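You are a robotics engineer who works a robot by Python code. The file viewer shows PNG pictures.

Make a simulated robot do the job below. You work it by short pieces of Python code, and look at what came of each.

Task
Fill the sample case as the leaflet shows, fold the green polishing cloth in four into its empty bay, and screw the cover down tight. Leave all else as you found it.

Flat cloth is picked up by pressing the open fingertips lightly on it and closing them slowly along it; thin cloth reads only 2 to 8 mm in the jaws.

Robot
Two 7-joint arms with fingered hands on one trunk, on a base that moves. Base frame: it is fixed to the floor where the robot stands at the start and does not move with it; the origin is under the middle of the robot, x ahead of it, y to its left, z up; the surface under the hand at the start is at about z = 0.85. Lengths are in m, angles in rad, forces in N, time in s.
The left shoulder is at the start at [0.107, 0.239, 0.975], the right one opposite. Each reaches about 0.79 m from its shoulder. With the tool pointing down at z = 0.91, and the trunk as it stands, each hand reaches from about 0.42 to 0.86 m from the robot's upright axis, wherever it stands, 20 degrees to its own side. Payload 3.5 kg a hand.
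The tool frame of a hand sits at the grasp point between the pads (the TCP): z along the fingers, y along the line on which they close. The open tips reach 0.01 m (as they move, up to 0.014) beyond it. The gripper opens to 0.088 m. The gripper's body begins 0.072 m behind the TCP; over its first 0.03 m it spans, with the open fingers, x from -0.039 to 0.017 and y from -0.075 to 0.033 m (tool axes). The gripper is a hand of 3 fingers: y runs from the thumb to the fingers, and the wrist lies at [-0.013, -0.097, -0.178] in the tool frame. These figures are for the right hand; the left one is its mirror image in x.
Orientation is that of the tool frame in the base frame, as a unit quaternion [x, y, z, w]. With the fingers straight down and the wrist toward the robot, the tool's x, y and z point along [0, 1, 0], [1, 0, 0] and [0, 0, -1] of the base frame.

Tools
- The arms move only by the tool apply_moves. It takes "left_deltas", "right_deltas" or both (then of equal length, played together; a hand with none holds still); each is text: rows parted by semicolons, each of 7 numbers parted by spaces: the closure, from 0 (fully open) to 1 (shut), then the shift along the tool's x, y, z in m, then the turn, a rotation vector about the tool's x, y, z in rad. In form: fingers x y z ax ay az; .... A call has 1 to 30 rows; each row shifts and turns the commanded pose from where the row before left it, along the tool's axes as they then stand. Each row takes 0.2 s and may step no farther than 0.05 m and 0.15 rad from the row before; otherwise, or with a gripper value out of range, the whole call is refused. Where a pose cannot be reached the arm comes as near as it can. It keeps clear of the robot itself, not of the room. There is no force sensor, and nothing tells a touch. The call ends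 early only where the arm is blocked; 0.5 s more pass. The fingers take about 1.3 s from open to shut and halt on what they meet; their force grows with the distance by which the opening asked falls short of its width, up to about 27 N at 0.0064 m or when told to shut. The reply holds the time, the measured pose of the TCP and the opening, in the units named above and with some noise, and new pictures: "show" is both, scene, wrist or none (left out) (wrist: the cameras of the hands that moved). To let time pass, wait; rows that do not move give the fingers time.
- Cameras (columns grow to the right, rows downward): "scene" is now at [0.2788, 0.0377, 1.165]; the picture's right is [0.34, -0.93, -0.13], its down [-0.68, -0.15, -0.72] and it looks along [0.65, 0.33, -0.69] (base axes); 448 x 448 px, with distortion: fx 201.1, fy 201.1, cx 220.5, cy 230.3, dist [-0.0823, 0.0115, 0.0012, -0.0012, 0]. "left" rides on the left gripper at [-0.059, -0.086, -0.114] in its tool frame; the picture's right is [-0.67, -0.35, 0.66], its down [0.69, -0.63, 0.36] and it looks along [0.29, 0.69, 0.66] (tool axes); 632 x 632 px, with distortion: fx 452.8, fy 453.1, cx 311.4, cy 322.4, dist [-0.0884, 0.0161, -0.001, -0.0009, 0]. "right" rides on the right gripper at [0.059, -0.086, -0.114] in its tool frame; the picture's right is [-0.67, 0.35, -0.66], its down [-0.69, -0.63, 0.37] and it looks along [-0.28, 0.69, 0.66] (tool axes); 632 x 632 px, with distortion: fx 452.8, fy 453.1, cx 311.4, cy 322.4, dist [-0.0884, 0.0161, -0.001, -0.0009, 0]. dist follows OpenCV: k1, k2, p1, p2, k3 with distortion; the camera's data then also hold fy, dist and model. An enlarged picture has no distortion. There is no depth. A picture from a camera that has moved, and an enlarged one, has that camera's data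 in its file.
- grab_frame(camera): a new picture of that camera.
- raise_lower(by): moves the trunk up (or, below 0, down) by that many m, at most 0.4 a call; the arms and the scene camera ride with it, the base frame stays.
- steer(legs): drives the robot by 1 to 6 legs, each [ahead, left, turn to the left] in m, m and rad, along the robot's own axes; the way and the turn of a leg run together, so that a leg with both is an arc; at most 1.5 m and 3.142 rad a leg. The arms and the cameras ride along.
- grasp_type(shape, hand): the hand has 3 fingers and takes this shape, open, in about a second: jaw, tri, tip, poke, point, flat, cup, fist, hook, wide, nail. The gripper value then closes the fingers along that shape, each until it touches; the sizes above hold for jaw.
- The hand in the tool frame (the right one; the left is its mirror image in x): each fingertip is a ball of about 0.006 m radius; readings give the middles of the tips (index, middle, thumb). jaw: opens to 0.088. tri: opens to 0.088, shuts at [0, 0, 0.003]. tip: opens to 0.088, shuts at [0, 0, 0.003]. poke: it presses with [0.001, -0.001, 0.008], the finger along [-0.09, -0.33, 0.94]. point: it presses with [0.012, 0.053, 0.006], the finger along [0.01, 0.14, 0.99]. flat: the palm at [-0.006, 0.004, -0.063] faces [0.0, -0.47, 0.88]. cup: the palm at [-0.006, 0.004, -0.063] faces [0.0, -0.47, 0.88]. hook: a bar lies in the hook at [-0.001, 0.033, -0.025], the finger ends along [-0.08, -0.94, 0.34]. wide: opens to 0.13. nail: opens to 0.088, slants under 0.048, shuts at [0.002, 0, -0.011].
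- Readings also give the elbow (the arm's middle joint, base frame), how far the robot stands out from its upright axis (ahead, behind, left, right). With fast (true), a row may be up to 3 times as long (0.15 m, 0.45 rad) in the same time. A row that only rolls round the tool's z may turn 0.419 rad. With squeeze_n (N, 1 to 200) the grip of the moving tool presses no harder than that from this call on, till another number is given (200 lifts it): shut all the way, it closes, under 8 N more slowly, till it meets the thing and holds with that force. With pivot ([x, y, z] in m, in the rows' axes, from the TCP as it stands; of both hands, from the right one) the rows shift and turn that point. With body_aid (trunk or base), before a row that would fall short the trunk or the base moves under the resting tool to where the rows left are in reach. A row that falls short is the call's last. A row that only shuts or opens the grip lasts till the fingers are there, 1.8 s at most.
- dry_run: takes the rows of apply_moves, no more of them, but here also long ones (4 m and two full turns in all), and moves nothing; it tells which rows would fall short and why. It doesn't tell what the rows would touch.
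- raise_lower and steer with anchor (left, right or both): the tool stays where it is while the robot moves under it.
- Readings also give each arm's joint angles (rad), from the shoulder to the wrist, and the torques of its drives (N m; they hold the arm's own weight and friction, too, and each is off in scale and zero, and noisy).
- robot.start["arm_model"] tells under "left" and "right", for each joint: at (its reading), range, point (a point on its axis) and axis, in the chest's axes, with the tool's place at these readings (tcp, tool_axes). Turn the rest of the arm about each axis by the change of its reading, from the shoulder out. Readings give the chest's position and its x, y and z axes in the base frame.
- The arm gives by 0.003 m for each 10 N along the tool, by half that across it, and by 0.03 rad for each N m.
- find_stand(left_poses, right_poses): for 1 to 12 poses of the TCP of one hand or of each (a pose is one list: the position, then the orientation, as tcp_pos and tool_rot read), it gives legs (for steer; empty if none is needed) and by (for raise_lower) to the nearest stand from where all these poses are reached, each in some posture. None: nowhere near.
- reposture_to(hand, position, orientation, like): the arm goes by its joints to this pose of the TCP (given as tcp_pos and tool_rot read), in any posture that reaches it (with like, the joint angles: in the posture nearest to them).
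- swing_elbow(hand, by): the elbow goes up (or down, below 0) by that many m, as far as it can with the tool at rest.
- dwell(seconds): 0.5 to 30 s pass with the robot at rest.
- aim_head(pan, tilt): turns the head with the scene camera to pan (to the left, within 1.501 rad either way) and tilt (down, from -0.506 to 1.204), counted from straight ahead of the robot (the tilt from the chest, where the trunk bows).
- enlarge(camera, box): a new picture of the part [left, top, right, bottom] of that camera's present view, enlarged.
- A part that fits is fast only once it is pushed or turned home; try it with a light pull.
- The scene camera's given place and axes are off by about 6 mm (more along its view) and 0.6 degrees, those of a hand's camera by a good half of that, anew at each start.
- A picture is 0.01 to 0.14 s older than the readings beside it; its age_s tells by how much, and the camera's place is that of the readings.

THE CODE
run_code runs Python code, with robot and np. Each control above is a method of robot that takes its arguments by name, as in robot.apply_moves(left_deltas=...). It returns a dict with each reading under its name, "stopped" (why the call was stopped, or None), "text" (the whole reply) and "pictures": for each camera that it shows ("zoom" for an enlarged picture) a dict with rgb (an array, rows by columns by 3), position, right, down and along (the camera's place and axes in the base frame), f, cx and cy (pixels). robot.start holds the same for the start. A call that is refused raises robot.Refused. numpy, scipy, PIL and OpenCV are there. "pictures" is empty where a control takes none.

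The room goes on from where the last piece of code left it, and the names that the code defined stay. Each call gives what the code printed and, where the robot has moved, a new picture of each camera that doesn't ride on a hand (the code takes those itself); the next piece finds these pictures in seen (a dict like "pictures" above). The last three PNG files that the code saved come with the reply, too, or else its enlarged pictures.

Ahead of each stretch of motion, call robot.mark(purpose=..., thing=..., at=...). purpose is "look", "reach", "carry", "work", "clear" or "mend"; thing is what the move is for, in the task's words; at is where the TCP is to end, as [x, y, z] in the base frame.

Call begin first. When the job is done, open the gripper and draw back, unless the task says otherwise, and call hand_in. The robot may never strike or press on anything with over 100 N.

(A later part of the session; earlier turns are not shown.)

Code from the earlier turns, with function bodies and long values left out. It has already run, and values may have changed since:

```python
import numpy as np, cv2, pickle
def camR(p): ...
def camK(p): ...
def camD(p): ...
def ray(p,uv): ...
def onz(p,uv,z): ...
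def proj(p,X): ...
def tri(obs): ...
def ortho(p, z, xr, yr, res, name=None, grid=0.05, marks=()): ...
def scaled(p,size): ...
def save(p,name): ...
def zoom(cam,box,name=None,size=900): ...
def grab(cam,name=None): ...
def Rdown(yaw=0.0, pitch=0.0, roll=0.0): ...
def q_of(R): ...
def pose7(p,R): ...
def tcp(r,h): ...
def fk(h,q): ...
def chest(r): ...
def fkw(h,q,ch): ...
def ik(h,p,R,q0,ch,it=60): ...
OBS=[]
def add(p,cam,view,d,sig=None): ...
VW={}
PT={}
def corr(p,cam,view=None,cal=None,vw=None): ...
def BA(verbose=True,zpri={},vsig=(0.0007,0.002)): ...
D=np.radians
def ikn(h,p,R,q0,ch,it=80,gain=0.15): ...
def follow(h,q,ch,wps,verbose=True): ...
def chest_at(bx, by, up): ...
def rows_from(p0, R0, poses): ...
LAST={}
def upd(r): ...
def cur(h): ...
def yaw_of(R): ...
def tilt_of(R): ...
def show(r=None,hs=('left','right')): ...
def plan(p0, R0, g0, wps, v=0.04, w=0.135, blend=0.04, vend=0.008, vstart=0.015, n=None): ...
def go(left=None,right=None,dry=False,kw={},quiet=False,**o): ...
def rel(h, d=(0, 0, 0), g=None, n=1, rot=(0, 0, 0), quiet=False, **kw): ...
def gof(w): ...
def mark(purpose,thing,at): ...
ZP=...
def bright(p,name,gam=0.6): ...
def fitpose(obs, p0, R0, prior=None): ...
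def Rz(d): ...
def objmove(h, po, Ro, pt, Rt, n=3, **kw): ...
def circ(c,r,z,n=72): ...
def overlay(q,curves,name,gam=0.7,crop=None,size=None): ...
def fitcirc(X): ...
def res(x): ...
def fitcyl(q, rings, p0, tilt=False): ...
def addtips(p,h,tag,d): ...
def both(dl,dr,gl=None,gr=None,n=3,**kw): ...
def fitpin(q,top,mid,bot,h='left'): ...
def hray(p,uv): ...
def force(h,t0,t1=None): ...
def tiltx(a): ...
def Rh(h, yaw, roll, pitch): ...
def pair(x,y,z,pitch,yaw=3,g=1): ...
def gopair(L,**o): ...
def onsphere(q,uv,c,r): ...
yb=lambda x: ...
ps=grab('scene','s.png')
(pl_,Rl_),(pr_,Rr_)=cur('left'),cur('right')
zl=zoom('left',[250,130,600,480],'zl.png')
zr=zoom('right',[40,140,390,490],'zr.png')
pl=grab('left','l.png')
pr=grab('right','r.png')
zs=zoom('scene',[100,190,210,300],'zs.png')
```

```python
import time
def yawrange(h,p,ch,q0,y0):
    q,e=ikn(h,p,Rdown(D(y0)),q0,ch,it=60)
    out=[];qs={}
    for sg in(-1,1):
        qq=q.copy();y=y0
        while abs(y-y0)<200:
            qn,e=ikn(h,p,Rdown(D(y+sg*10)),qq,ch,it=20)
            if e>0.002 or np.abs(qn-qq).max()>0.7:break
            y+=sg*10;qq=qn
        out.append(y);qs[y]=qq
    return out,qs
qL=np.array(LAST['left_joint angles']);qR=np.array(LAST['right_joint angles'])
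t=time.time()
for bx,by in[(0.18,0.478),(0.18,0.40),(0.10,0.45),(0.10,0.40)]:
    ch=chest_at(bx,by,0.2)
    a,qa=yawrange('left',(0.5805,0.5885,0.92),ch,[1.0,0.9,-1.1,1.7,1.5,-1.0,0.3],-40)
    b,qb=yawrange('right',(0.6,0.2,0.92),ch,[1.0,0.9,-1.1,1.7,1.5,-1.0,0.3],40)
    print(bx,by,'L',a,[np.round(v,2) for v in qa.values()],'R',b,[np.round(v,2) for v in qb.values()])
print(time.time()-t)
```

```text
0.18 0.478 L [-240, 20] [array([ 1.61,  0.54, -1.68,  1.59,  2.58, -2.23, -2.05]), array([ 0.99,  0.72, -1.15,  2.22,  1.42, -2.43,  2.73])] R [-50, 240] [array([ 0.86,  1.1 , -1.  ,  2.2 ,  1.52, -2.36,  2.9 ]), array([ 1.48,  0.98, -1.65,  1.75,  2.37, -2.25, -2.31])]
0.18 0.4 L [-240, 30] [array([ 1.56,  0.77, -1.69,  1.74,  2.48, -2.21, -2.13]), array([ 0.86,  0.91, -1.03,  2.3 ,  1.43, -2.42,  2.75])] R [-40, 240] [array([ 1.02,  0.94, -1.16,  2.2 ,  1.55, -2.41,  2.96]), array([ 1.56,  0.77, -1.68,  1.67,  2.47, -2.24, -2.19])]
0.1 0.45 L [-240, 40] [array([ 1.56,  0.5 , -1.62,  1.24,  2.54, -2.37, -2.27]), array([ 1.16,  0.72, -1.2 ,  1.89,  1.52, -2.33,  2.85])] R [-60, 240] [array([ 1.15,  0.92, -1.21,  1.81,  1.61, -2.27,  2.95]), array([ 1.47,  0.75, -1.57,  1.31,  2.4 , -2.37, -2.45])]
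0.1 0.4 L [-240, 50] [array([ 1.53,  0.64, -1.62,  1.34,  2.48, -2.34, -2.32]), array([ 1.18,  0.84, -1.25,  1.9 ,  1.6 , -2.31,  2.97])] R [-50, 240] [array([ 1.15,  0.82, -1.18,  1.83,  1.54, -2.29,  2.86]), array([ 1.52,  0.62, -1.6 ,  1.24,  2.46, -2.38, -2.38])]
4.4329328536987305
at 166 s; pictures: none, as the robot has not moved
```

```python
ch=chest_at(0.15,0.41,0.2)
print(chest(LAST), chest_at(0.1646,0.0938,0.2), ps['position'])
sc=np.array(ps['position'])+[0.15-0.1646,0.41-0.0938,0]
sL=np.array([0.5805,0.5885,0.9264]);sR=np.array([0.600,0.200,0.9264])
def segd(a,b,c,d):
    t=np.linspace(0,1,60)[:,None];A=a+(b-a)*t;B=c+(d-c)*t
    return np.min(np.linalg.norm(A[:,None]-B[None],axis=2))
ch0=chest(LAST)
q1=follow('left',qL,ch0,[('up',(0.56,0.36,0.975),Rdown(D(-8),D(10),D(-5))),('trav',(0.66,0.47,1.0),Rdown(0))])
for yp in(20,0,-20,-40):
    print('pick yaw',yp)
    q=follow('left',q1,ch,[('pre',(0.852,0.846,0.93),Rdown(D(yp))),('knob',(0.852,0.846,0.885),Rdown(D(yp))),('lift',(0.80,0.84,0.98),Rdown(D(yp))),('back',(0.58,0.78,0.99),Rdown(D(yp-20))),('pl',(0.59,0.394,0.945),Rdown(D(yp-90)))])
    pp,RR,P,A=fkw('left',q,ch)
    cam=pp+RR@[-0.059,-0.086,-0.114]
    for s in(sL,sR):print('  los',[round(segd(sc,s,a,b),3) for a,b in[(P[1],P[3]),(P[3],P[5]),(P[5],pp),(cam,cam)]],np.round(P[5],3))
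print('right')
q2=follow('right',qR,ch0,[('up',(0.55,0.21,0.99),Rdown(D(20),D(8),D(6))),('trav',(0.615,-0.216,0.98),Rdown(D(80)))])
pp,RR,P,A=fkw('right',q2,ch);cam=pp+RR@[0.059,-0.086,-0.114]
print(pp,[round(segd(sc,sR,a,b),3) for a,b in[(P[1],P[3]),(P[3],P[5]),(P[5],pp),(cam,cam)]])
def camat(h,p,R):
    base=pr if h=='right' else pl
    p0,R0=cur(h);q=dict(base);dR=R@R0.T
    q['position']=np.array(p)+dR@(np.array(base['position'])-p0)
    for k in('right','down','along'):q[k]=dR@np.array(base[k])
    return q
for p,y in[((0.60,0.10,0.98),80),((0.64,0.10,0.98),80),((0.64,0.11,0.97),70),((0.66,0.11,0.97),90),((0.62,0.11,0.97),60)]:
    q=camat('right',p,Rdown(D(y)));print(p,y,np.round(q['position'],3),np.round(proj(q,np.array([sR,sL,[0.59,0.394,0.95]]))))
```

```text
(array([0.1646, 0.0968, 1.199 ]), array([[ 0.9961,  0.0033,  0.0885],
       [-0.0034,  1.    ,  0.0011],
       [-0.0885, -0.0014,  0.9961]])) (array([0.1626, 0.0938, 1.2   ]), array([[ 0.9961,  0.    ,  0.0879],
       [ 0.    ,  1.    ,  0.    ],
       [-0.0879,  0.    ,  0.9961]])) [0.2813 0.0959 1.3907]
up       err 0.0000 [ 0.14  1.27 -0.21  2.45  1.05 -1.28  1.29] margin 0.06 elbow [0.25 0.62 1.1 ]
trav     err 0.0000 [ 0.51  1.34 -0.34  1.93  1.44 -1.38  1.03] margin 0.58 elbow [0.31 0.62 1.14]
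pick yaw 20
pre      err 0.0000 [ 1.29  0.63 -0.57  0.22  1.11 -0.96  0.43] margin 0.18 elbow [0.49 0.74 1.16]
knob     err 0.0154 [ 1.21  0.65 -0.91  0.3   1.32 -0.86  0.51] margin 0.27 elbow [0.48 0.75 1.13]
lift     err 0.0000 [ 1.11  1.05 -0.88  1.08  1.34 -1.23  1.  ] margin 1.05 elbow [0.42 0.85 1.16]
back     err 0.0000 [ 0.62  1.74 -0.75  2.18  1.31 -0.96  1.21] margin 0.34 elbow [0.25 0.94 1.25]
pl       err 0.0000 [ 1.11  0.65 -1.03  1.82  1.51 -1.24  0.41] margin 0.70 elbow [0.46 0.76 1.1 ]
  los [np.float64(0.217), np.float64(0.078), np.float64(0.109), np.float64(0.083)] [0.569 0.489 1.123]
  los [np.float64(0.303), np.float64(0.228), np.float64(0.175), np.float64(0.182)] [0.569 0.489 1.123]
pick yaw 0
pre      err 0.0135 [ 1.2   0.7  -0.51  0.38  1.36 -1.04  0.01] margin 0.34 elbow [0.47 0.77 1.14]
knob     err 0.0307 [ 1.14  0.69 -0.72  0.38  1.52 -0.91 -0.02] margin 0.34 elbow [0.46 0.77 1.12]
lift     err 0.0000 [ 1.06  1.03 -0.74  0.99  1.53 -1.15  0.43] margin 0.95 elbow [0.42 0.85 1.15]
back     err 0.0000 [ 0.41  1.72 -0.52  2.07  1.63 -0.79  0.51] margin 0.45 elbow [0.24 0.94 1.24]
pl       err 0.0000 [ 1.09  0.58 -0.94  1.67  1.81 -1.37 -0.07] margin 0.84 elbow [0.46 0.74 1.08]
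  los [np.float64(0.203), np.float64(0.09), np.float64(0.13), np.float64(0.071)] [0.603 0.491 1.123]
  los [np.float64(0.304), np.float64(0.247), np.float64(0.175), np.float64(0.212)] [0.603 0.491 1.123]
pick yaw -20
pre      err 0.0416 [ 1.32  0.65 -0.45  0.05  1.65 -1.15 -0.62] margin 0.02 elbow [0.49 0.74 1.17]
knob     err 0.0569 [ 1.25  0.61 -0.41  0.05  1.61 -1.09 -0.67] margin 0.02 elbow [0.48 0.74 1.15]
lift     err 0.0000 [ 1.04  0.87 -0.34  0.76  1.6  -1.37 -0.13] margin 0.73 elbow [0.43 0.82 1.13]
back     err 0.0000 [ 0.21  1.27  0.01  1.92  1.92 -1.38  0.07] margin 0.60 elbow [0.24 0.93 1.11]
pl       err 0.0000 [ 1.06  0.44 -0.79  1.49  2.03 -1.7  -0.37] margin 0.83 elbow [0.46 0.7  1.07]
  los [np.float64(0.166), np.float64(0.085), np.float64(0.15), np.float64(0.081)] [0.635 0.481 1.123]
  los [np.float64(0.304), np.float64(0.258), np.float64(0.175), np.float64(0.237)] [0.635 0.481 1.123]
pick yaw -40
pre      err 0.0669 [ 1.33  0.67 -0.3   0.05  1.68 -1.41 -0.86] margin 0.02 elbow [0.48 0.75 1.18]
knob     err 0.0783 [ 1.26  0.64 -0.09  0.05  1.47 -1.36 -0.94] margin 0.02 elbow [0.48 0.76 1.16]
lift     err 0.0071 [ 1.38  0.73  0.21  0.05  1.23 -1.52 -0.83] margin 0.02 elbow [0.48 0.78 1.2 ]
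back     err 0.9106 [-1.13  2.55  2.55  0.26 -0.25 -2.84  2.98] margin 0.02 elbow [0.35 0.83 1.36]
pl       err 0.3293 [-1.13  2.55  0.96  1.52 -2.84 -0.99 -1.7 ] margin 0.02 elbow [0.37 0.83 1.33]
  los [np.float64(0.266), np.float64(0.292), np.float64(0.139), np.float64(0.214)] [0.622 0.745 1.219]
  los [np.float64(0.312), np.float64(0.439), np.float64(0.368), np.float64(0.433)] [0.622 0.745 1.219]
right
up       err 0.0000 [ 0.89  0.06 -0.9   1.99  0.92 -2.18  1.75] margin 0.46 elbow [ 0.43 -0.1   1.  ]
trav     err 0.0000 [ 0.6   1.14 -0.31  1.68  2.3  -1.72 -0.44] margin 0.56 elbow [ 0.34 -0.4   1.1 ]
[0.5996 0.099  0.9808] [np.float64(0.253), np.float64(0.285), np.float64(0.115), np.float64(0.231)]
(0.6, 0.1, 0.98) 80 [0.525 0.025 1.094] [[283. 276.]
 [363.  33.]
 [357.  93.]]
(0.64, 0.1, 0.98) 80 [0.565 0.025 1.094] [[226. 230.]
 [338.   5.]
 [321.  55.]]
(0.64, 0.11, 0.97) 70 [0.553 0.049 1.084] [[199. 222.]
 [281. -62.]
 [273.   2.]]
(0.66, 0.11, 0.97) 90 [0.599 0.023 1.084] [[231. 217.]
 [384.  45.]
 [357.  77.]]
(0.62, 0.11, 0.97) 60 [0.524 0.065 1.084] [[ 205.  235.]
 [ 224. -112.]
 [ 236.  -25.]]
at 166 s; pictures: none, as the robot has not moved
```

```python
qs=corr(ps,'scene')
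print('wall foot',onz(qs,(332,236),0),onz(qs,(385,345),0))
ch=chest_at(0.18,0.48,0.2)
sc=np.array(ps['position'])+[0.18-0.1646,0.48-0.0938,0]
q1=follow('left',qL,ch0,[('up',(0.56,0.36,0.975),Rdown(D(-8),D(10),D(-5))),('trav',(0.66,0.43,0.99),Rdown(D(10)))])
for yp in(20,10):
    print('pick yaw',yp)
    q=follow('left',q1,ch,[('pre',(0.852,0.846,0.93),Rdown(D(yp))),('knob',(0.852,0.846,0.885),Rdown(D(yp))),('lift',(0.80,0.84,0.98),Rdown(D(yp))),('back',(0.60,0.78,0.99),Rdown(D(yp-20))),('mid',(0.56,0.55,0.99),Rdown(D(yp-70))),('pl',(0.59,0.394,0.945),Rdown(D(yp-90)))])
    pp,RR,P,A=fkw('left',q,ch)
    cam=pp+RR@[-0.059,-0.086,-0.114]
    for s in(sL,sR):print('  los',[round(segd(sc,s,a,b),3) for a,b in[(P[1],P[3]),(P[3],P[5]),(P[5],pp),(cam,cam)]],np.round(P[5],3))
print('right')
q2=follow('right',qR,ch0,[('up',(0.55,0.21,0.99),Rdown(D(20),D(8),D(6))),('trav',(0.625,-0.281,0.98),Rdown(D(75)))])
pp,RR,P,A=fkw('right',q2,ch);cam=pp+RR@[0.059,-0.086,-0.114]
print(pp,[round(segd(sc,sR,a,b),3) for a,b in[(P[1],P[3]),(P[3],P[5]),(P[5],pp),(cam,cam)]])
q=follow('right',q2,ch,[('n2',(0.737,0.52,0.95),Rdown(D(90))),('n2',(0.737,0.52,0.865),Rdown(D(90))),('up',(0.72,0.5,0.97),Rdown(D(100))),('sR',(0.6,0.2,0.95),Rdown(D(230)))])
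```

```text
wall foot [ 1.1519 -0.8331  0.    ] [ 0.329  -0.9583  0.    ]
up       err 0.0000 [ 0.14  1.27 -0.21  2.45  1.05 -1.28  1.29] margin 0.06 elbow [0.25 0.62 1.1 ]
trav     err 0.0000 [ 0.61  1.23 -0.43  2.02  1.33 -1.63  1.43] margin 0.50 elbow [0.34 0.6  1.12]
pick yaw 20
pre      err 0.0000 [ 1.03  0.77 -0.62  0.98  1.04 -1.31  1.03] margin 0.95 elbow [0.47 0.87 1.1 ]
knob     err 0.0000 [ 1.    0.72 -0.65  0.89  0.97 -1.17  0.99] margin 0.86 elbow [0.47 0.86 1.09]
lift     err 0.0000 [ 0.93  0.94 -0.57  1.39  1.18 -1.57  1.27] margin 1.12 elbow [0.44 0.92 1.11]
back     err 0.0000 [ 0.46  1.39 -0.4   2.31  1.33 -1.5   1.43] margin 0.21 elbow [0.31 1.   1.15]
mid      err 0.0000 [ 0.89  0.86 -0.77  2.3   1.44 -1.6   1.01] margin 0.21 elbow [0.44 0.9  1.08]
pl       err 0.0000 [ 1.07  0.4  -0.97  1.78  1.38 -1.42  0.58] margin 0.73 elbow [0.49 0.76 1.06]
  los [np.float64(0.199), np.float64(0.065), np.float64(0.112), np.float64(0.102)] [0.569 0.489 1.123]
  los [np.float64(0.305), np.float64(0.194), np.float64(0.163), np.float64(0.153)] [0.569 0.489 1.123]
pick yaw 10
pre      err 0.0000 [ 1.01  0.78 -0.58  0.97  1.13 -1.23  0.77] margin 0.93 elbow [0.47 0.87 1.1 ]
knob     err 0.0000 [ 0.98  0.73 -0.61  0.87  1.07 -1.1   0.71] margin 0.84 elbow [0.47 0.86 1.09]
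lift     err 0.0000 [ 0.9   0.96 -0.54  1.38  1.24 -1.46  1.02] margin 1.13 elbow [0.43 0.92 1.11]
back     err 0.0000 [ 0.4   1.41 -0.34  2.27  1.38 -1.35  1.15] margin 0.24 elbow [0.3  1.01 1.15]
mid      err 0.0000 [ 0.88  0.87 -0.75  2.25  1.54 -1.52  0.75] margin 0.26 elbow [0.44 0.9  1.08]
pl       err 0.0000 [ 1.08  0.39 -0.96  1.72  1.52 -1.4   0.34] margin 0.79 elbow [0.5  0.76 1.06]
  los [np.float64(0.197), np.float64(0.075), np.float64(0.124), np.float64(0.091)] [0.586 0.492 1.123]
  los [np.float64(0.305), np.float64(0.205), np.float64(0.163), np.float64(0.168)] [0.586 0.492 1.123]
right
up       err 0.0000 [ 0.89  0.06 -0.9   1.99  0.92 -2.18  1.75] margin 0.46 elbow [ 0.43 -0.1   1.  ]
trav     err 0.0000 [ 0.55  1.17 -0.22  1.52  2.35 -1.79 -0.52] margin 0.52 elbow [ 0.33 -0.41  1.11]
[0.6398 0.104  0.9808] [np.float64(0.231), np.float64(0.285), np.float64(0.117), np.float64(0.228)]
n2       err 0.0000 [ 1.24  0.23 -0.68  0.91  1.83 -1.57 -0.44] margin 0.63 elbow [0.52 0.26 1.1 ]
n2       err 0.0000 [ 1.17  0.13 -0.69  0.7   1.75 -1.41 -0.69] margin 0.54 elbow [0.5  0.28 1.07]
up       err 0.0000 [ 1.24  0.28 -0.66  0.99  1.98 -1.74 -0.48] margin 0.68 elbow [0.52 0.24 1.1 ]
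sR       err 0.0000 [ 1.45  1.01 -1.52  1.72  2.59 -2.44 -2.07] margin 0.27 elbow [0.48 0.07 1.22]
at 166 s; pictures: none, as the robot has not moved
```

```python
mark('reach','cover',(0.675,0.816,0.99))
go(left=[(0.66,(0.56,0.355,0.975),Rdown(D(-7),D(11),D(-6))),(0.42,(0.66,0.43,0.99),Rdown(D(8)))],
   right=[(0.68,(0.55,0.20,0.995),Rdown(D(20),D(11),D(8))),(0.5,(0.625,-0.275,0.98),Rdown(D(75)))],v=0.048)
print(LAST['robot x, y, heading'])
r=upd(robot.steer(legs=[[0.0146,0.386,0.002]]));show()
r=upd(robot.aim_head(pan=0.25,tilt=0.85))
ps=grab('scene','s.png');pl=grab('left','l.png');pr=grab('right','r.png')
```

```text
left [0.6625 0.4285 0.9903] yaw 8.03 lean [0.08 0.09] open 0.0505 q [0.599, 1.246, -0.429, 2.023, 1.335, -1.587, 1.382] elb [0.3394, 0.6016, 1.1267]
right [ 0.622  -0.276   0.9789] yaw 74.60 lean [0.27 0.31] open 0.0427 q [0.506, 1.115, -0.131, 1.567, 2.307, -1.838, -0.454] elb [0.3246, -0.405, 1.0914]
t 170.9 stopped None base [0.1646, 0.0938, -0.002] chest [0.1643, 0.0939, 1.2004]
[0.1646, 0.0938, -0.002]
left [0.6729 0.8219 0.9903] yaw 8.60 lean [ 0.17 -0.15] open 0.0505 q [0.599, 1.246, -0.429, 2.021, 1.335, -1.587, 1.382] elb [0.344, 0.9876, 1.1277]
right [0.6415 0.1186 0.9802] yaw 75.18 lean [0.26 0.2 ] open 0.0427 q [0.506, 1.115, -0.131, 1.567, 2.307, -1.836, -0.454] elb [0.3482, -0.0155, 1.089]
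t 173.8 stopped None base [0.1792, 0.4795, 0.005] chest [0.1795, 0.4834, 1.2015]
at 175 s; pictures: scene, s.png, l.png, r.png
```

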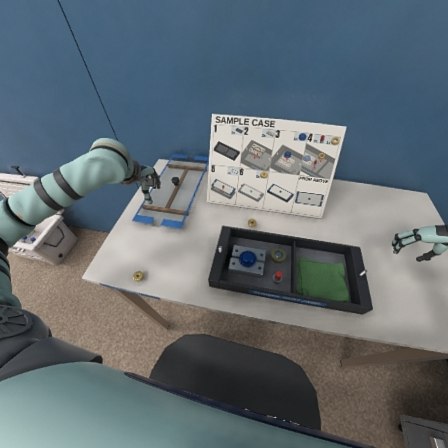

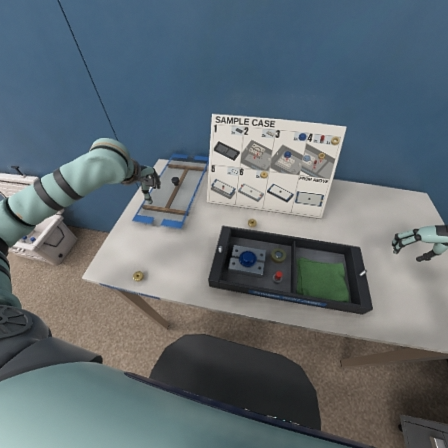

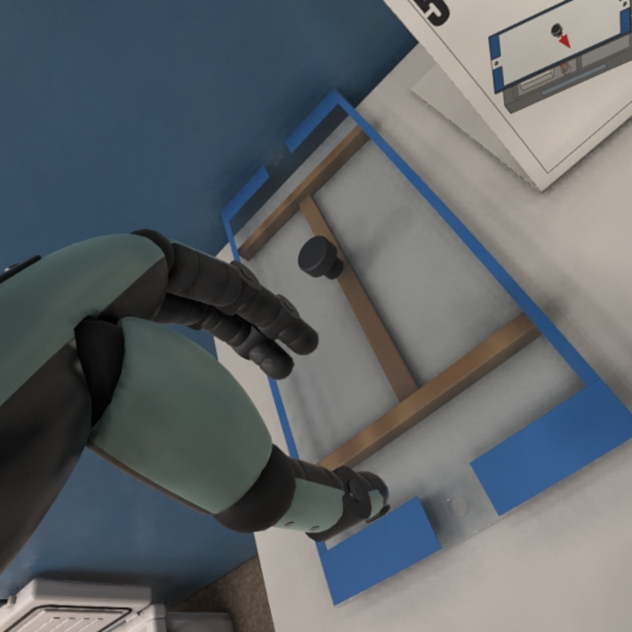

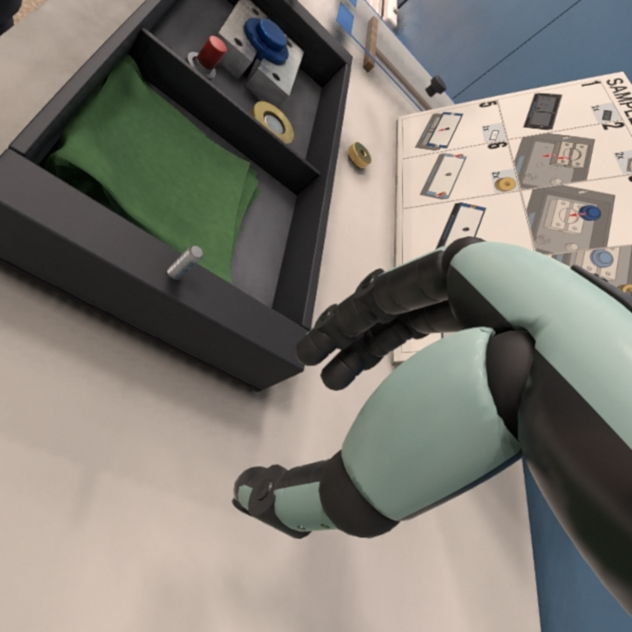

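```python
zs=zoom('scene',[285,235,375,325],'zs.png');bright(zs,'zs.png',0.6)
zr=zoom('right',[0,0,330,330],'zr.png');bright(zr,'zr.png',0.55)
zs2=zoom('scene',[205,215,300,310],'zs2.png');bright(zs2,'zs2.png',0.6)
```

```text
at 175 s; pictures: zs.png, zr.png, zs2.png
```

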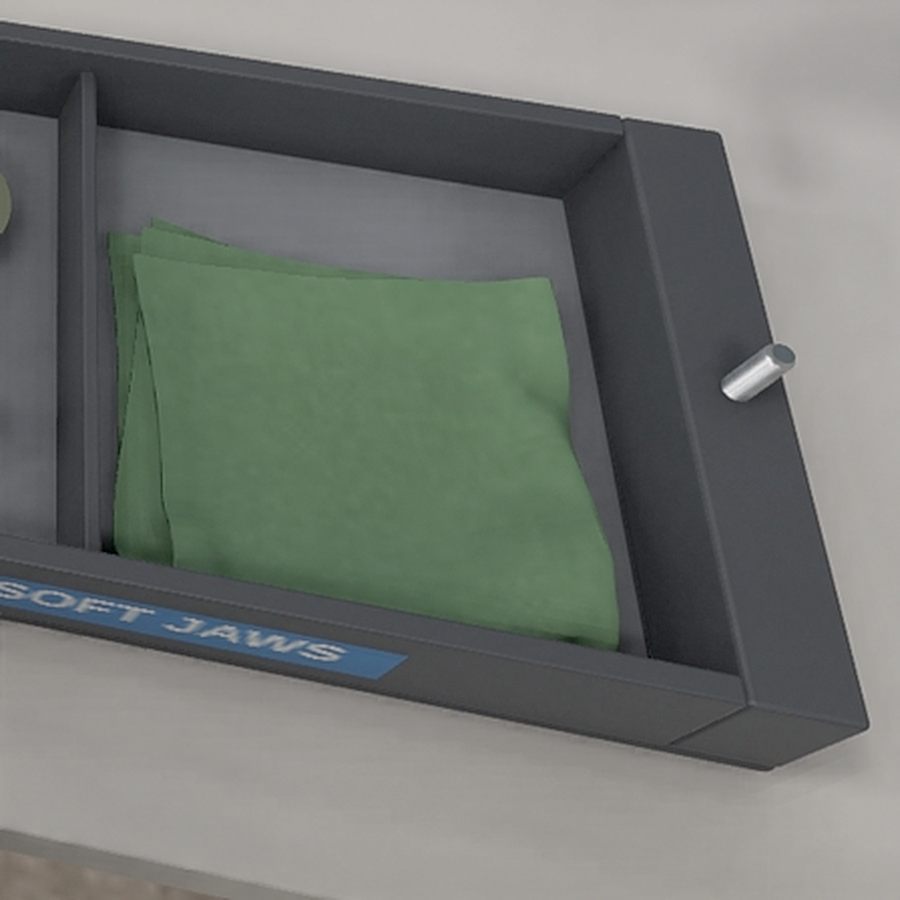

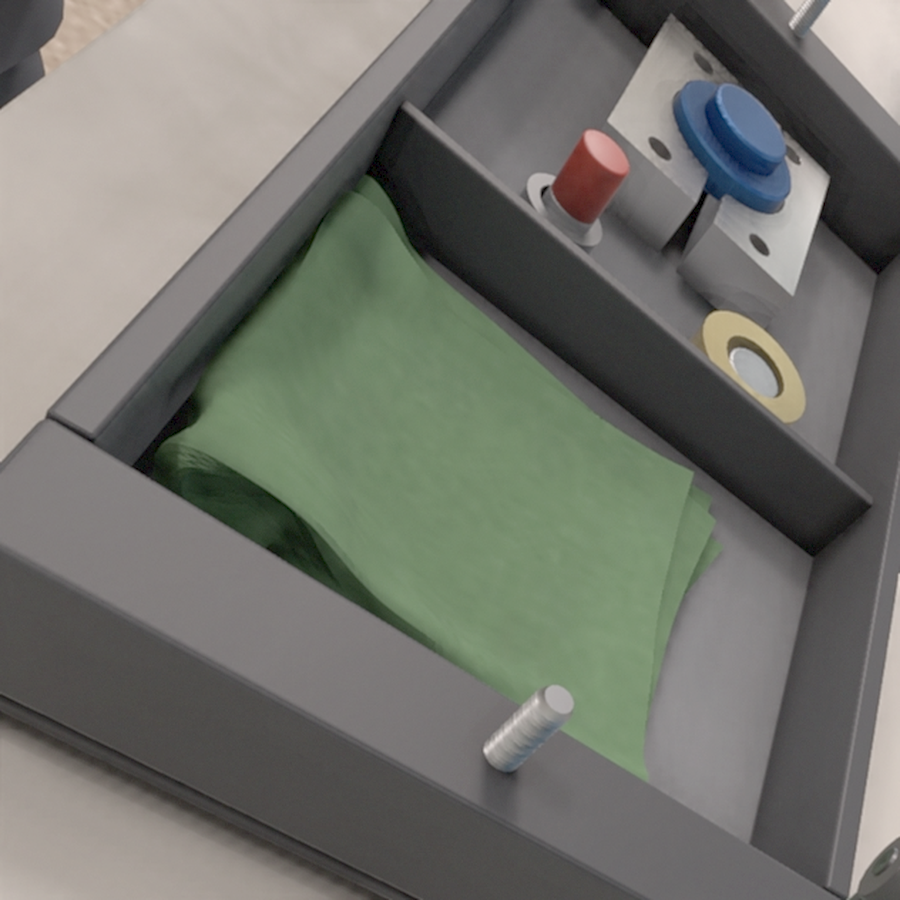

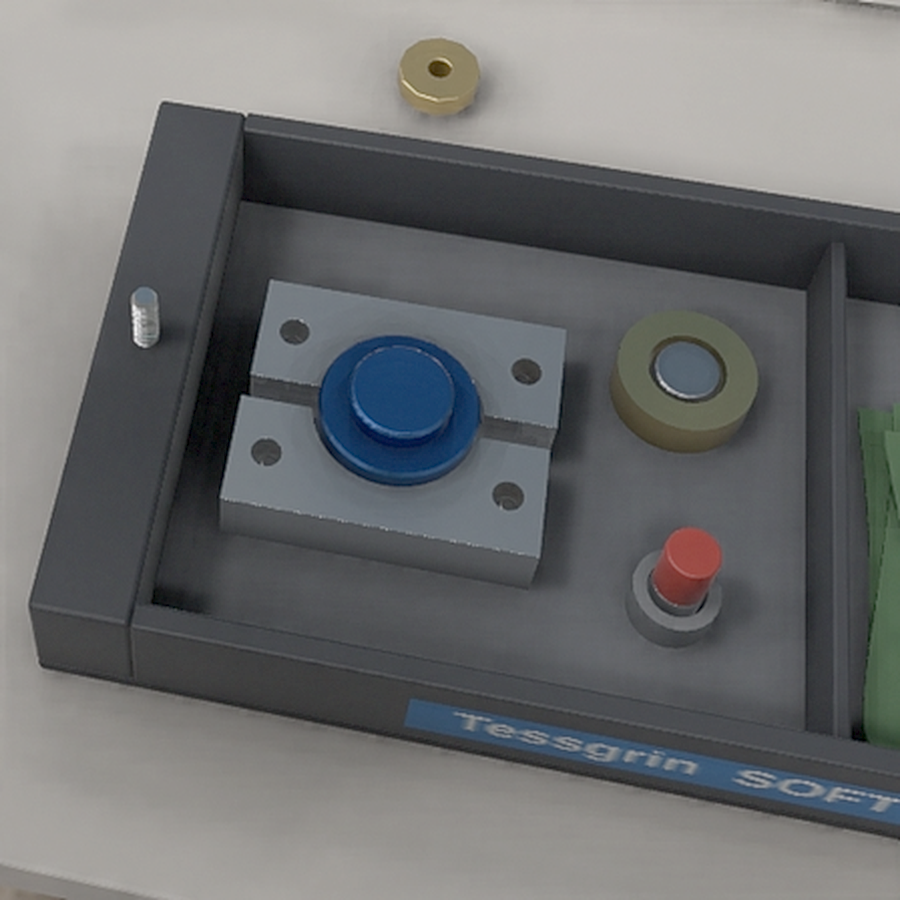

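```python
print({k:np.round(v,4) for k,v in PT.items() if k.startswith(('stud','v','n','f','c','knob'))}, ZP, list(VW))
zl1=zoom('left',[312,312,632,632],'zl1.png');bright(zl1,'zl1.png',0.65)
zl2=zoom('left',[190,70,410,290],'zl2.png');bright(zl2,'zl2.png',0.6)
zs3=zoom('scene',[125,145,215,235],'zs3.png');bright(zs3,'zs3.png',0.65)
```

```text
{'cFL': array([0.6711, 0.6071, 0.9013]), 'cFR': array([0.6936, 0.1899, 0.9015]), 'clFL': array([0.7737, 0.1038, 0.8543]), 'fLi': array([1.0324, 0.8729, 0.8725]), 'fLo': array([1.0594, 0.8747, 0.8725]), 'fRi': array([1.0337, 0.839 , 0.8726]), 'fRo': array([1.0608, 0.8403, 0.8726]), 'knob': array([0.8511, 0.8458, 0.9004]), 'nLi': array([0.6715, 0.8541, 0.8725]), 'nLo': array([0.6434, 0.8527, 0.8724]), 'nRi': array([0.6735, 0.8196, 0.8725]), 'nRo': array([0.6447, 0.8181, 0.8725]), 'nut1': array([0.4611, 0.8064, 0.8671]), 'nut2': array([0.7371, 0.52  , 0.867 ]), 'studL': array([0.5802, 0.5881, 0.9267]), 'studR': array([0.6001, 0.2001, 0.9264]), 'vFL': array([1.0548, 0.9488, 0.8724]), 'vNL': array([0.6389, 0.927 , 0.8726]), 'vNR': array([0.6487, 0.7435, 0.8725]), 'cNL': array([0.4878, 0.5976, 0.9013]), 'cNR': array([0.5101, 0.1804, 0.9013]), 'clNL': array([0.5108, 0.1112, 0.8529]), 'clFR': array([ 0.7692, -0.1555,  0.8529]), 'clNR': array([ 0.5074, -0.1484,  0.8546])} {('vNR', 'vNL', 'vFL', 'nRi', 'nRo', 'nLi', 'nLo', 'fRo', 'fRi', 'fLo', 'fLi'): 0.0003, ('pFL', 'pNL', 'pFR', 'pNR'): 0.0002, ('aF', 'aN', 'aNL', 'aNR', 'aFL', 'aFR', 'bF', 'bN', 'bFL', 'bFR', 'bNR', 'bNL'): 0.0002, ('nut1', 'nut2'): 0.0002, ('studL', 'studR'): 0.0003, ('cFL', 'cFR', 'cNL', 'cNR'): 0.0003, ('jNL', 'jNR'): 0.0002, ('kFR', 'kR', 'kNR', 'jR'): 0.0002} ['L0', 'L1', 'R0', 'R1', 'S1', 'S2', 'L3', 'L6', 'L7', 'L11', 'L9', 'L12', 'S9', 'L22', 'R22', 'TL22', 'TR22',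 'L21', 'R25', 'S25', 'S32']
at 175 s; pictures: zl1.png, zl2.png, zs3.png
```

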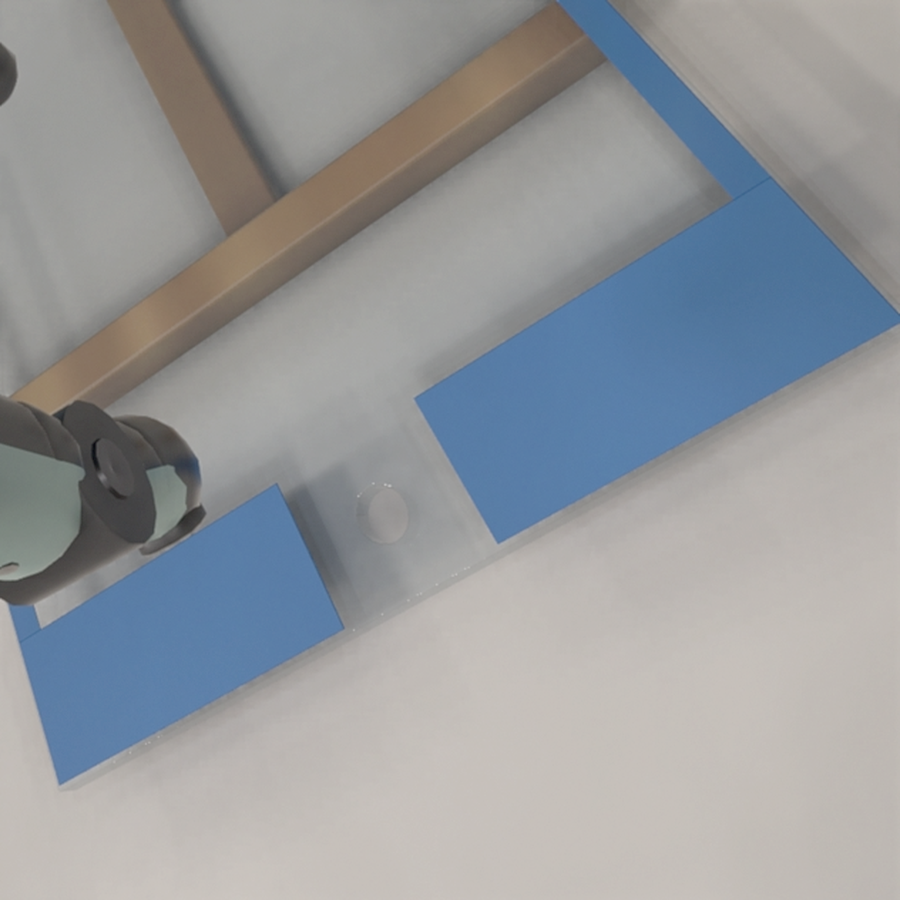

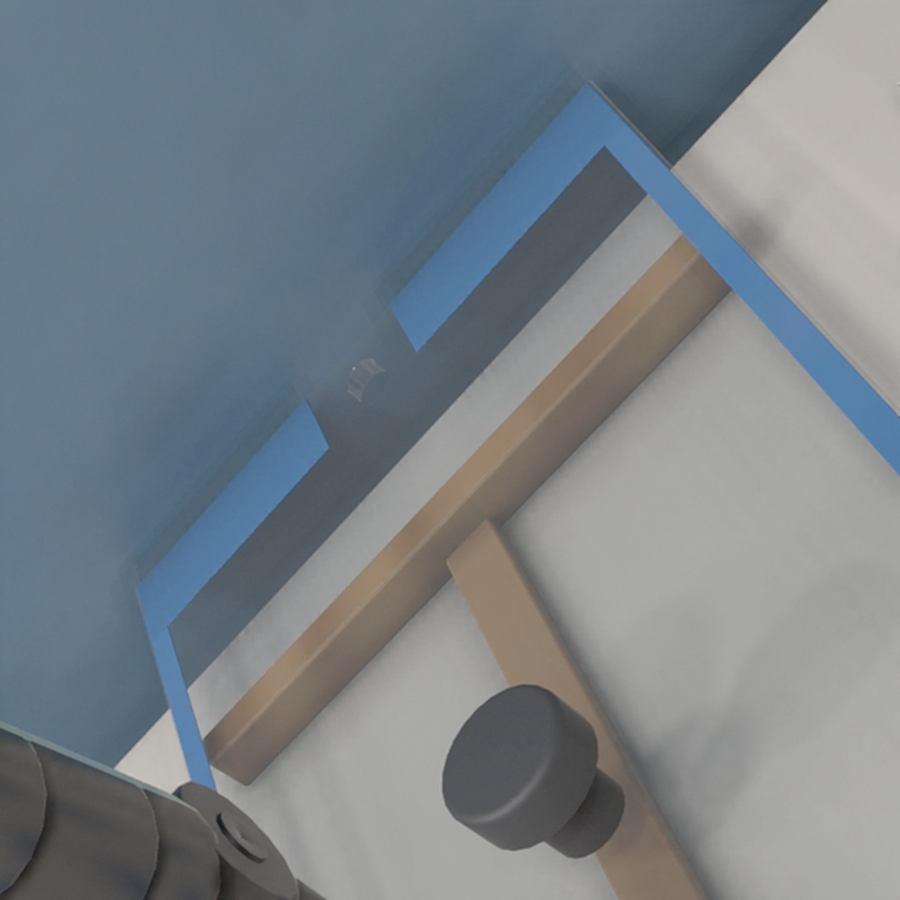

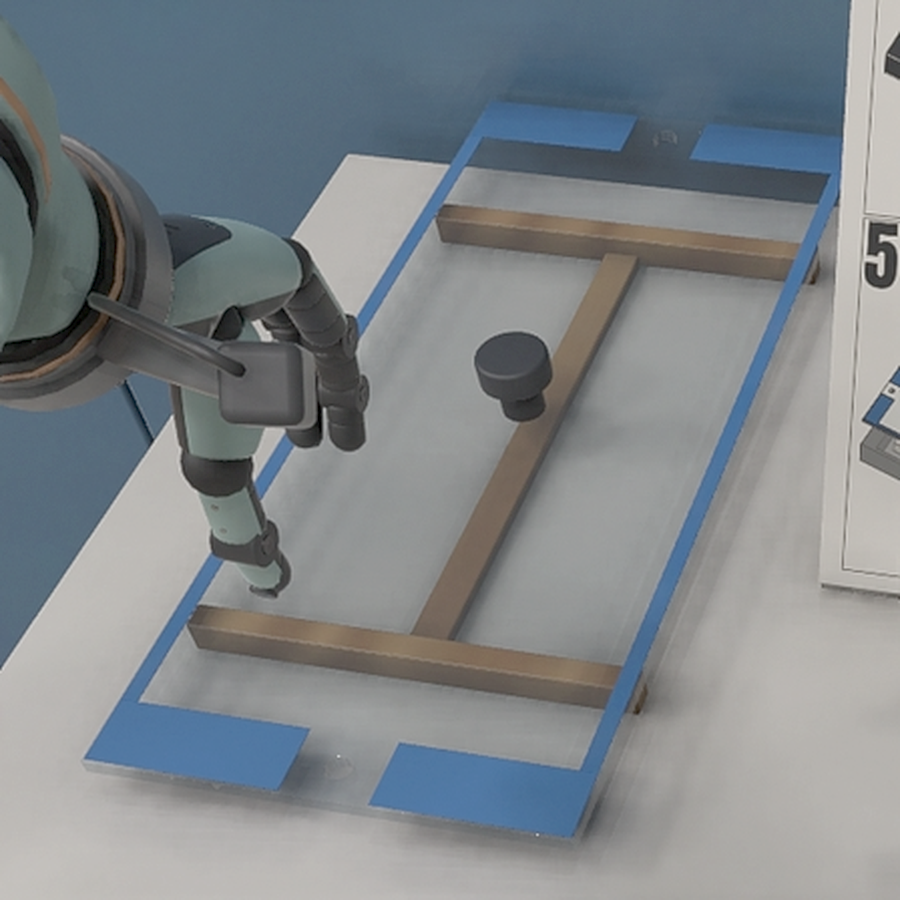

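```python
add(zl1,'left','L61',{'nLi':(277,484),'nLo':(343,628),'nRi':(415,399),'nRo':(498,544),'vNL':(59,784)},2.0)
add(zl2,'left','L61',{'fRi':(417,351),'fRo':(390,306),'fLi':(329,448),'fLo':(305,401),'vFL':(138,593),'vFR':(587,83),'knob':(497,755)},2.5)
add(zs3,'scene','S61',{'vNL':(85,758),'nLi':(309,729),'nLo':(280,790),'nRi':(399,743),'nRo':(369,804),'vNR':(575,836),'fLi':(621,151),'fLo':(637,115),'fRi':(690,159),'fRo':(706,125),'vFL':(490,100),'knob':(511,355)},2.5)
add(zs,'scene','S61',{'cFR':(721,132),'cNR':(869,727),'studR':(783,356)},2.5)
add(zs2,'scene','S61',{'cFL':(162,101),'cNL':(30,606),'studL':(145,297),'nut2':(440,68)},2.5)
add(zr,'right','R61',{'studR':(557,700)},2.0)
s=BA(zpri=ZP,vsig=(0.001,0.002),verbose=False)
for v in('L61','S61','R61'):print(v,np.round(VW[v],4))
for o in OBS:
    if o[2] in('L61','S61','R61') and o[3] in PT:print(o[2],o[3],np.round(proj(corr(o[0],o[1],o[2]),PT[o[3]])-o[4],1),np.round(PT[o[3]],4))
q1=corr(zl1,'left','L61');q2=corr(zl2,'left','L61')
zc=PT['nLi'][2]
print('vFR',onz(q2,(587,83),zc))
hp=np.array([(360,497),(373,484),(389,484),(401,495),(408,513),(406,532),(394,543),(376,542),(362,529),(357,512)])
X=np.array([onz(q1,u,zc) for u in hp]);print(fitcirc(X), np.mean([PT[k] for k in('nLi','nLo','nRi','nRo')],0),np.mean([PT[k] for k in('fLi','fLo','fRi','fRo')],0))
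kp=[(445,775),(455,738),(480,707),(510,688),(535,687),(550,705),(549,745),(530,785),(500,815),(470,822),(448,805)]
X=np.array([onz(q2,u,PT['knob'][2]) for u in kp]);print('knob',fitcirc(X))
kc=PT['knob']
overlay(q2,[circ(kc,0.015,kc[2]),circ(kc,0.015,kc[2]-0.012),circ(kc,0.008,zc)],'o.png',crop=(400,640,660,900))
```

```text
L61 [-0.0001  0.0001 -0.0004 -0.0006 -0.0006 -0.0003]
S61 [ 0.0001 -0.0001 -0.     -0.0003  0.0003 -0.0001]
R61 [-0.001  -0.0007 -0.0003  0.0006 -0.0009  0.    ]
L61 nLi [-0.7  1. ] [0.6717 0.8543 0.8722]
L61 nLo [-0.7 -0.6] [0.6435 0.8528 0.8721]
L61 nRi [-0.1 -0.5] [0.6736 0.8198 0.8722]
L61 nRo [ 0.7 -0.3] [0.6449 0.8183 0.8722]
L61 vNL [0.3 1.1] [0.6393 0.9272 0.8722]
L61 fRi [-1.1  0.7] [1.0337 0.8391 0.8722]
L61 fRo [0.2 1.4] [1.0611 0.8406 0.8722]
L61 fLi [-0.4 -0.8] [1.0322 0.8732 0.8722]
L61 fLo [0.2 0.4] [1.0599 0.8752 0.8722]
L61 vFL [-0.3 -1. ] [1.055  0.9494 0.8721]
L61 vFR [-0.1 -0.4] [1.0634 0.7657 0.8738]
L61 knob [ 1.4 -0.7] [0.8511 0.8462 0.9003]
S61 vNL [-0.5  0.5] [0.6393 0.9272 0.8722]
S61 nLi [ 1.5 -0.3] [0.6717 0.8543 0.8722]
S61 nLo [-1.9 -0.9] [0.6435 0.8528 0.8721]
S61 nRi [ 1.2 -0.6] [0.6736 0.8198 0.8722]
S61 nRo [0.4 0.5] [0.6449 0.8183 0.8722]
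S61 vNR [-2.   0.9] [0.6491 0.7436 0.8721]
S61 fLi [-0.3 -1. ] [1.0322 0.8732 0.8722]
S61 fLo [0.6 1.2] [1.0599 0.8752 0.8722]
S61 fRi [ 0.3 -1.3] [1.0337 0.8391 0.8722]
S61 fRo [ 0.9 -0.9] [1.0611 0.8406 0.8722]
S61 vFL [-0.1  2.3] [1.055  0.9494 0.8721]
S61 knob [-0.9 -0.2] [0.8511 0.8462 0.9003]
S61 cFR [0.  0.6] [0.6943 0.19   0.9012]
S61 cNR [ 0.5 -0.2] [0.5107 0.1804 0.901 ]
S61 studR [-0.4 -0.8] [0.6009 0.2001 0.9262]
S61 cFL [0.8 2. ] [0.6715 0.6073 0.9011]
S61 cNL [-0.  -0.3] [0.4882 0.5977 0.9011]
S61 studL [ 0.1 -1.2] [0.5805 0.5882 0.9265]
S61 nut2 [0.  0.1] [0.7375 0.5202 0.8668]
R61 studR [-0.7 -0.5] [0.6009 0.2001 0.9262]
vFR [1.0665 0.7658 0.8722]
(array([0.6579, 0.8359]), np.float64(0.005312668155669762), np.float64(0.00015596774268653542)) [0.6584 0.8363 0.8722] [1.0467 0.857  0.8722]
knob (array([0.8517, 0.8463]), np.float64(0.013890835419538637), np.float64(0.0003895634964209128))
at 175 s; pictures: o.png
```

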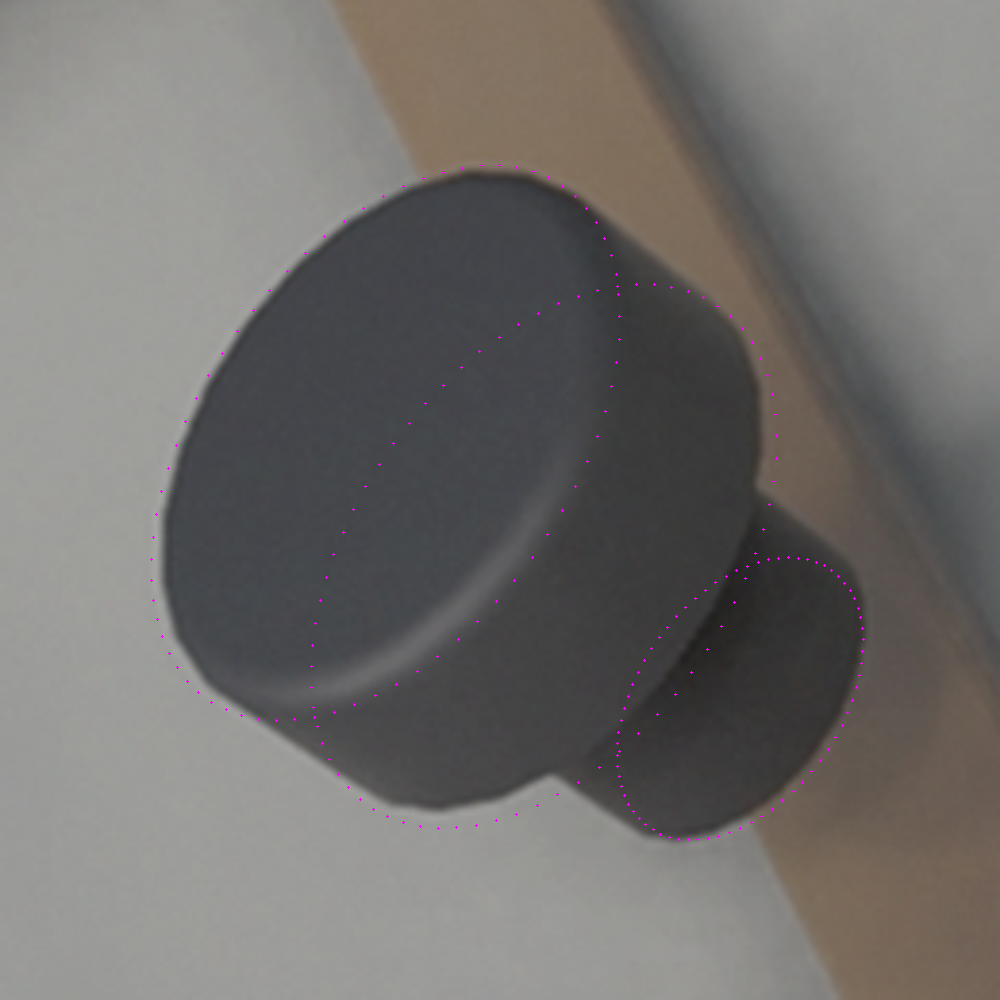

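```python
print(LAST['left_fingertips'],LAST['right_fingertips'])
kc=np.array([0.8518,0.8464,0.9003])
mark('reach','cover',(kc[0],kc[1],0.886))
go(left=[(0.42,(0.835,0.844,0.945),Rdown(D(6))),(0.42,(kc[0],kc[1],0.915),Rdown(D(6)))],v=0.045,blend=0.04)
pl=grab('left','l.png')
zl=zoom('left',[230,290,470,530],'zl.png');q=corr(zl,'left')
overlay(q,[circ(kc,0.015,kc[2]),circ(kc,0.015,kc[2]-0.012),circ(kc,0.008,0.8722)],'o.png')
print(LAST['left_fingertips'])
```

```text
[[-0.0057, 0.0309, 0.0032], [0.0095, 0.0309, 0.0029], [-0.0003, -0.0321, 0.0042]] [[0.0047, 0.0272, 0.003], [-0.0089, 0.028, 0.0029], [-0.0005, -0.0282, 0.0038]]
left [0.8504 0.8497 0.9142] yaw 6.08 lean [-0.32 -0.02] open 0.0508 q [0.979, 0.78, -0.567, 0.974, 1.148, -1.182, 0.663] elb [0.4657, 0.881, 1.0946]
t 177.6 stopped None base [0.1792, 0.4793, 0.005] chest [0.1799, 0.4807, 1.2008]
[[-0.0057, 0.0309, 0.0032], [0.0095, 0.0309, 0.0029], [-0.0003, -0.0321, 0.0042]]
at 178 s; pictures: scene, l.png, zl.png, o.png
```

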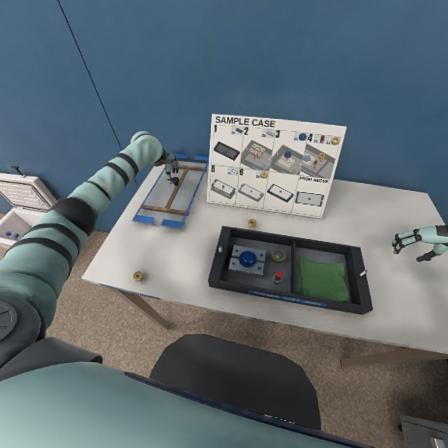

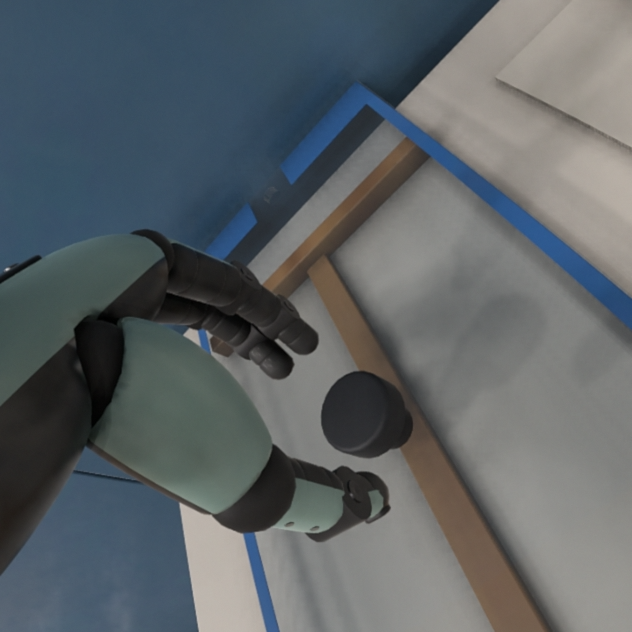

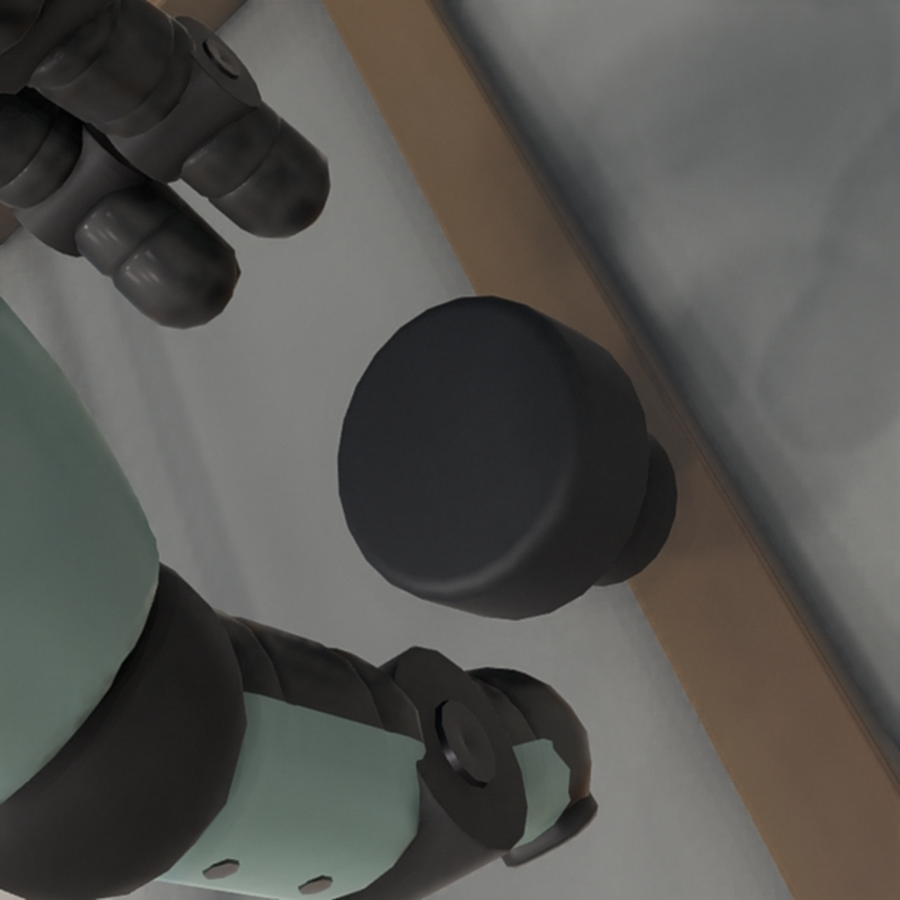

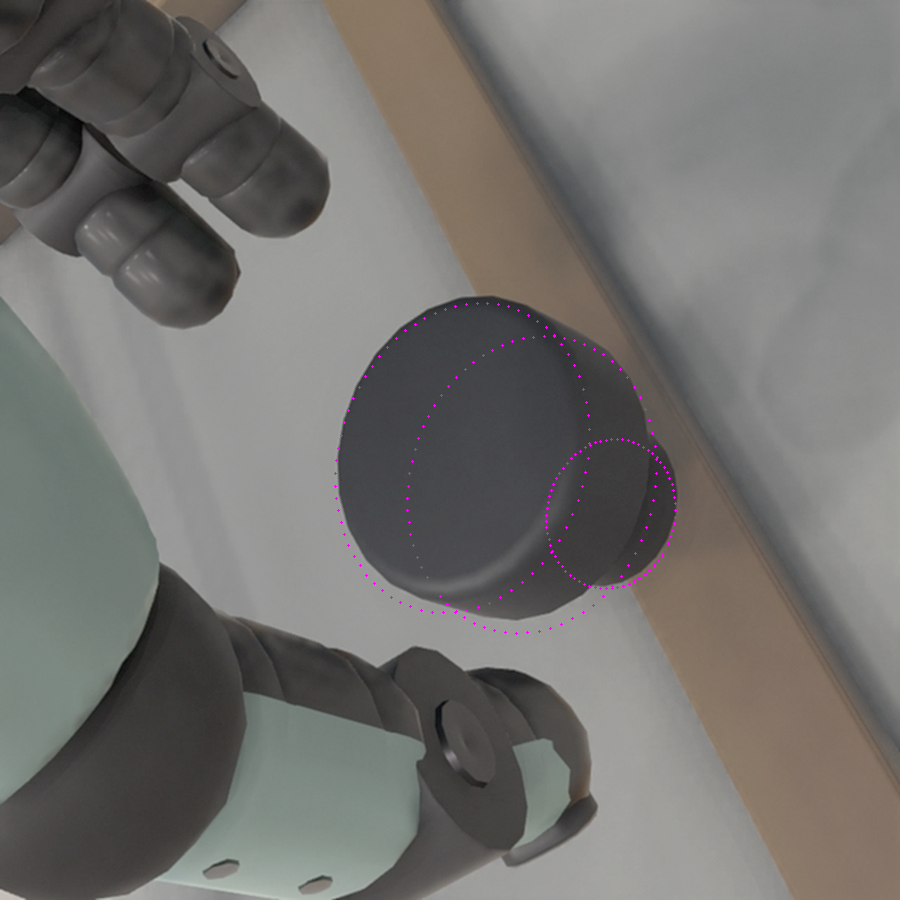

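```python
p,R=cur('left')
rel('left',d=np.array([0.8526,0.8450,0.8865])-p,n=3)
tq0=np.array(LAST['left_joint torques'])
zl=zoom('left',[200,270,440,510],'zl.png');q=corr(zl,'left')
overlay(q,[circ(kc,0.015,kc[2]),circ(kc,0.015,kc[2]-0.012),circ(kc,0.008,0.8722)],'o.png')
```

```text
left [0.8524 0.8435 0.8864] yaw 6.08 lean [-0.32 -0.02] open 0.0508 q [0.969, 0.735, -0.583, 0.908, 1.107, -1.108, 0.628] elb [0.4688, 0.8708, 1.0878]
t 178.7 stopped None base [0.1792, 0.4793, 0.005] chest [0.1799, 0.4806, 1.2008]
at 179 s; pictures: scene, zl.png, o.png
```

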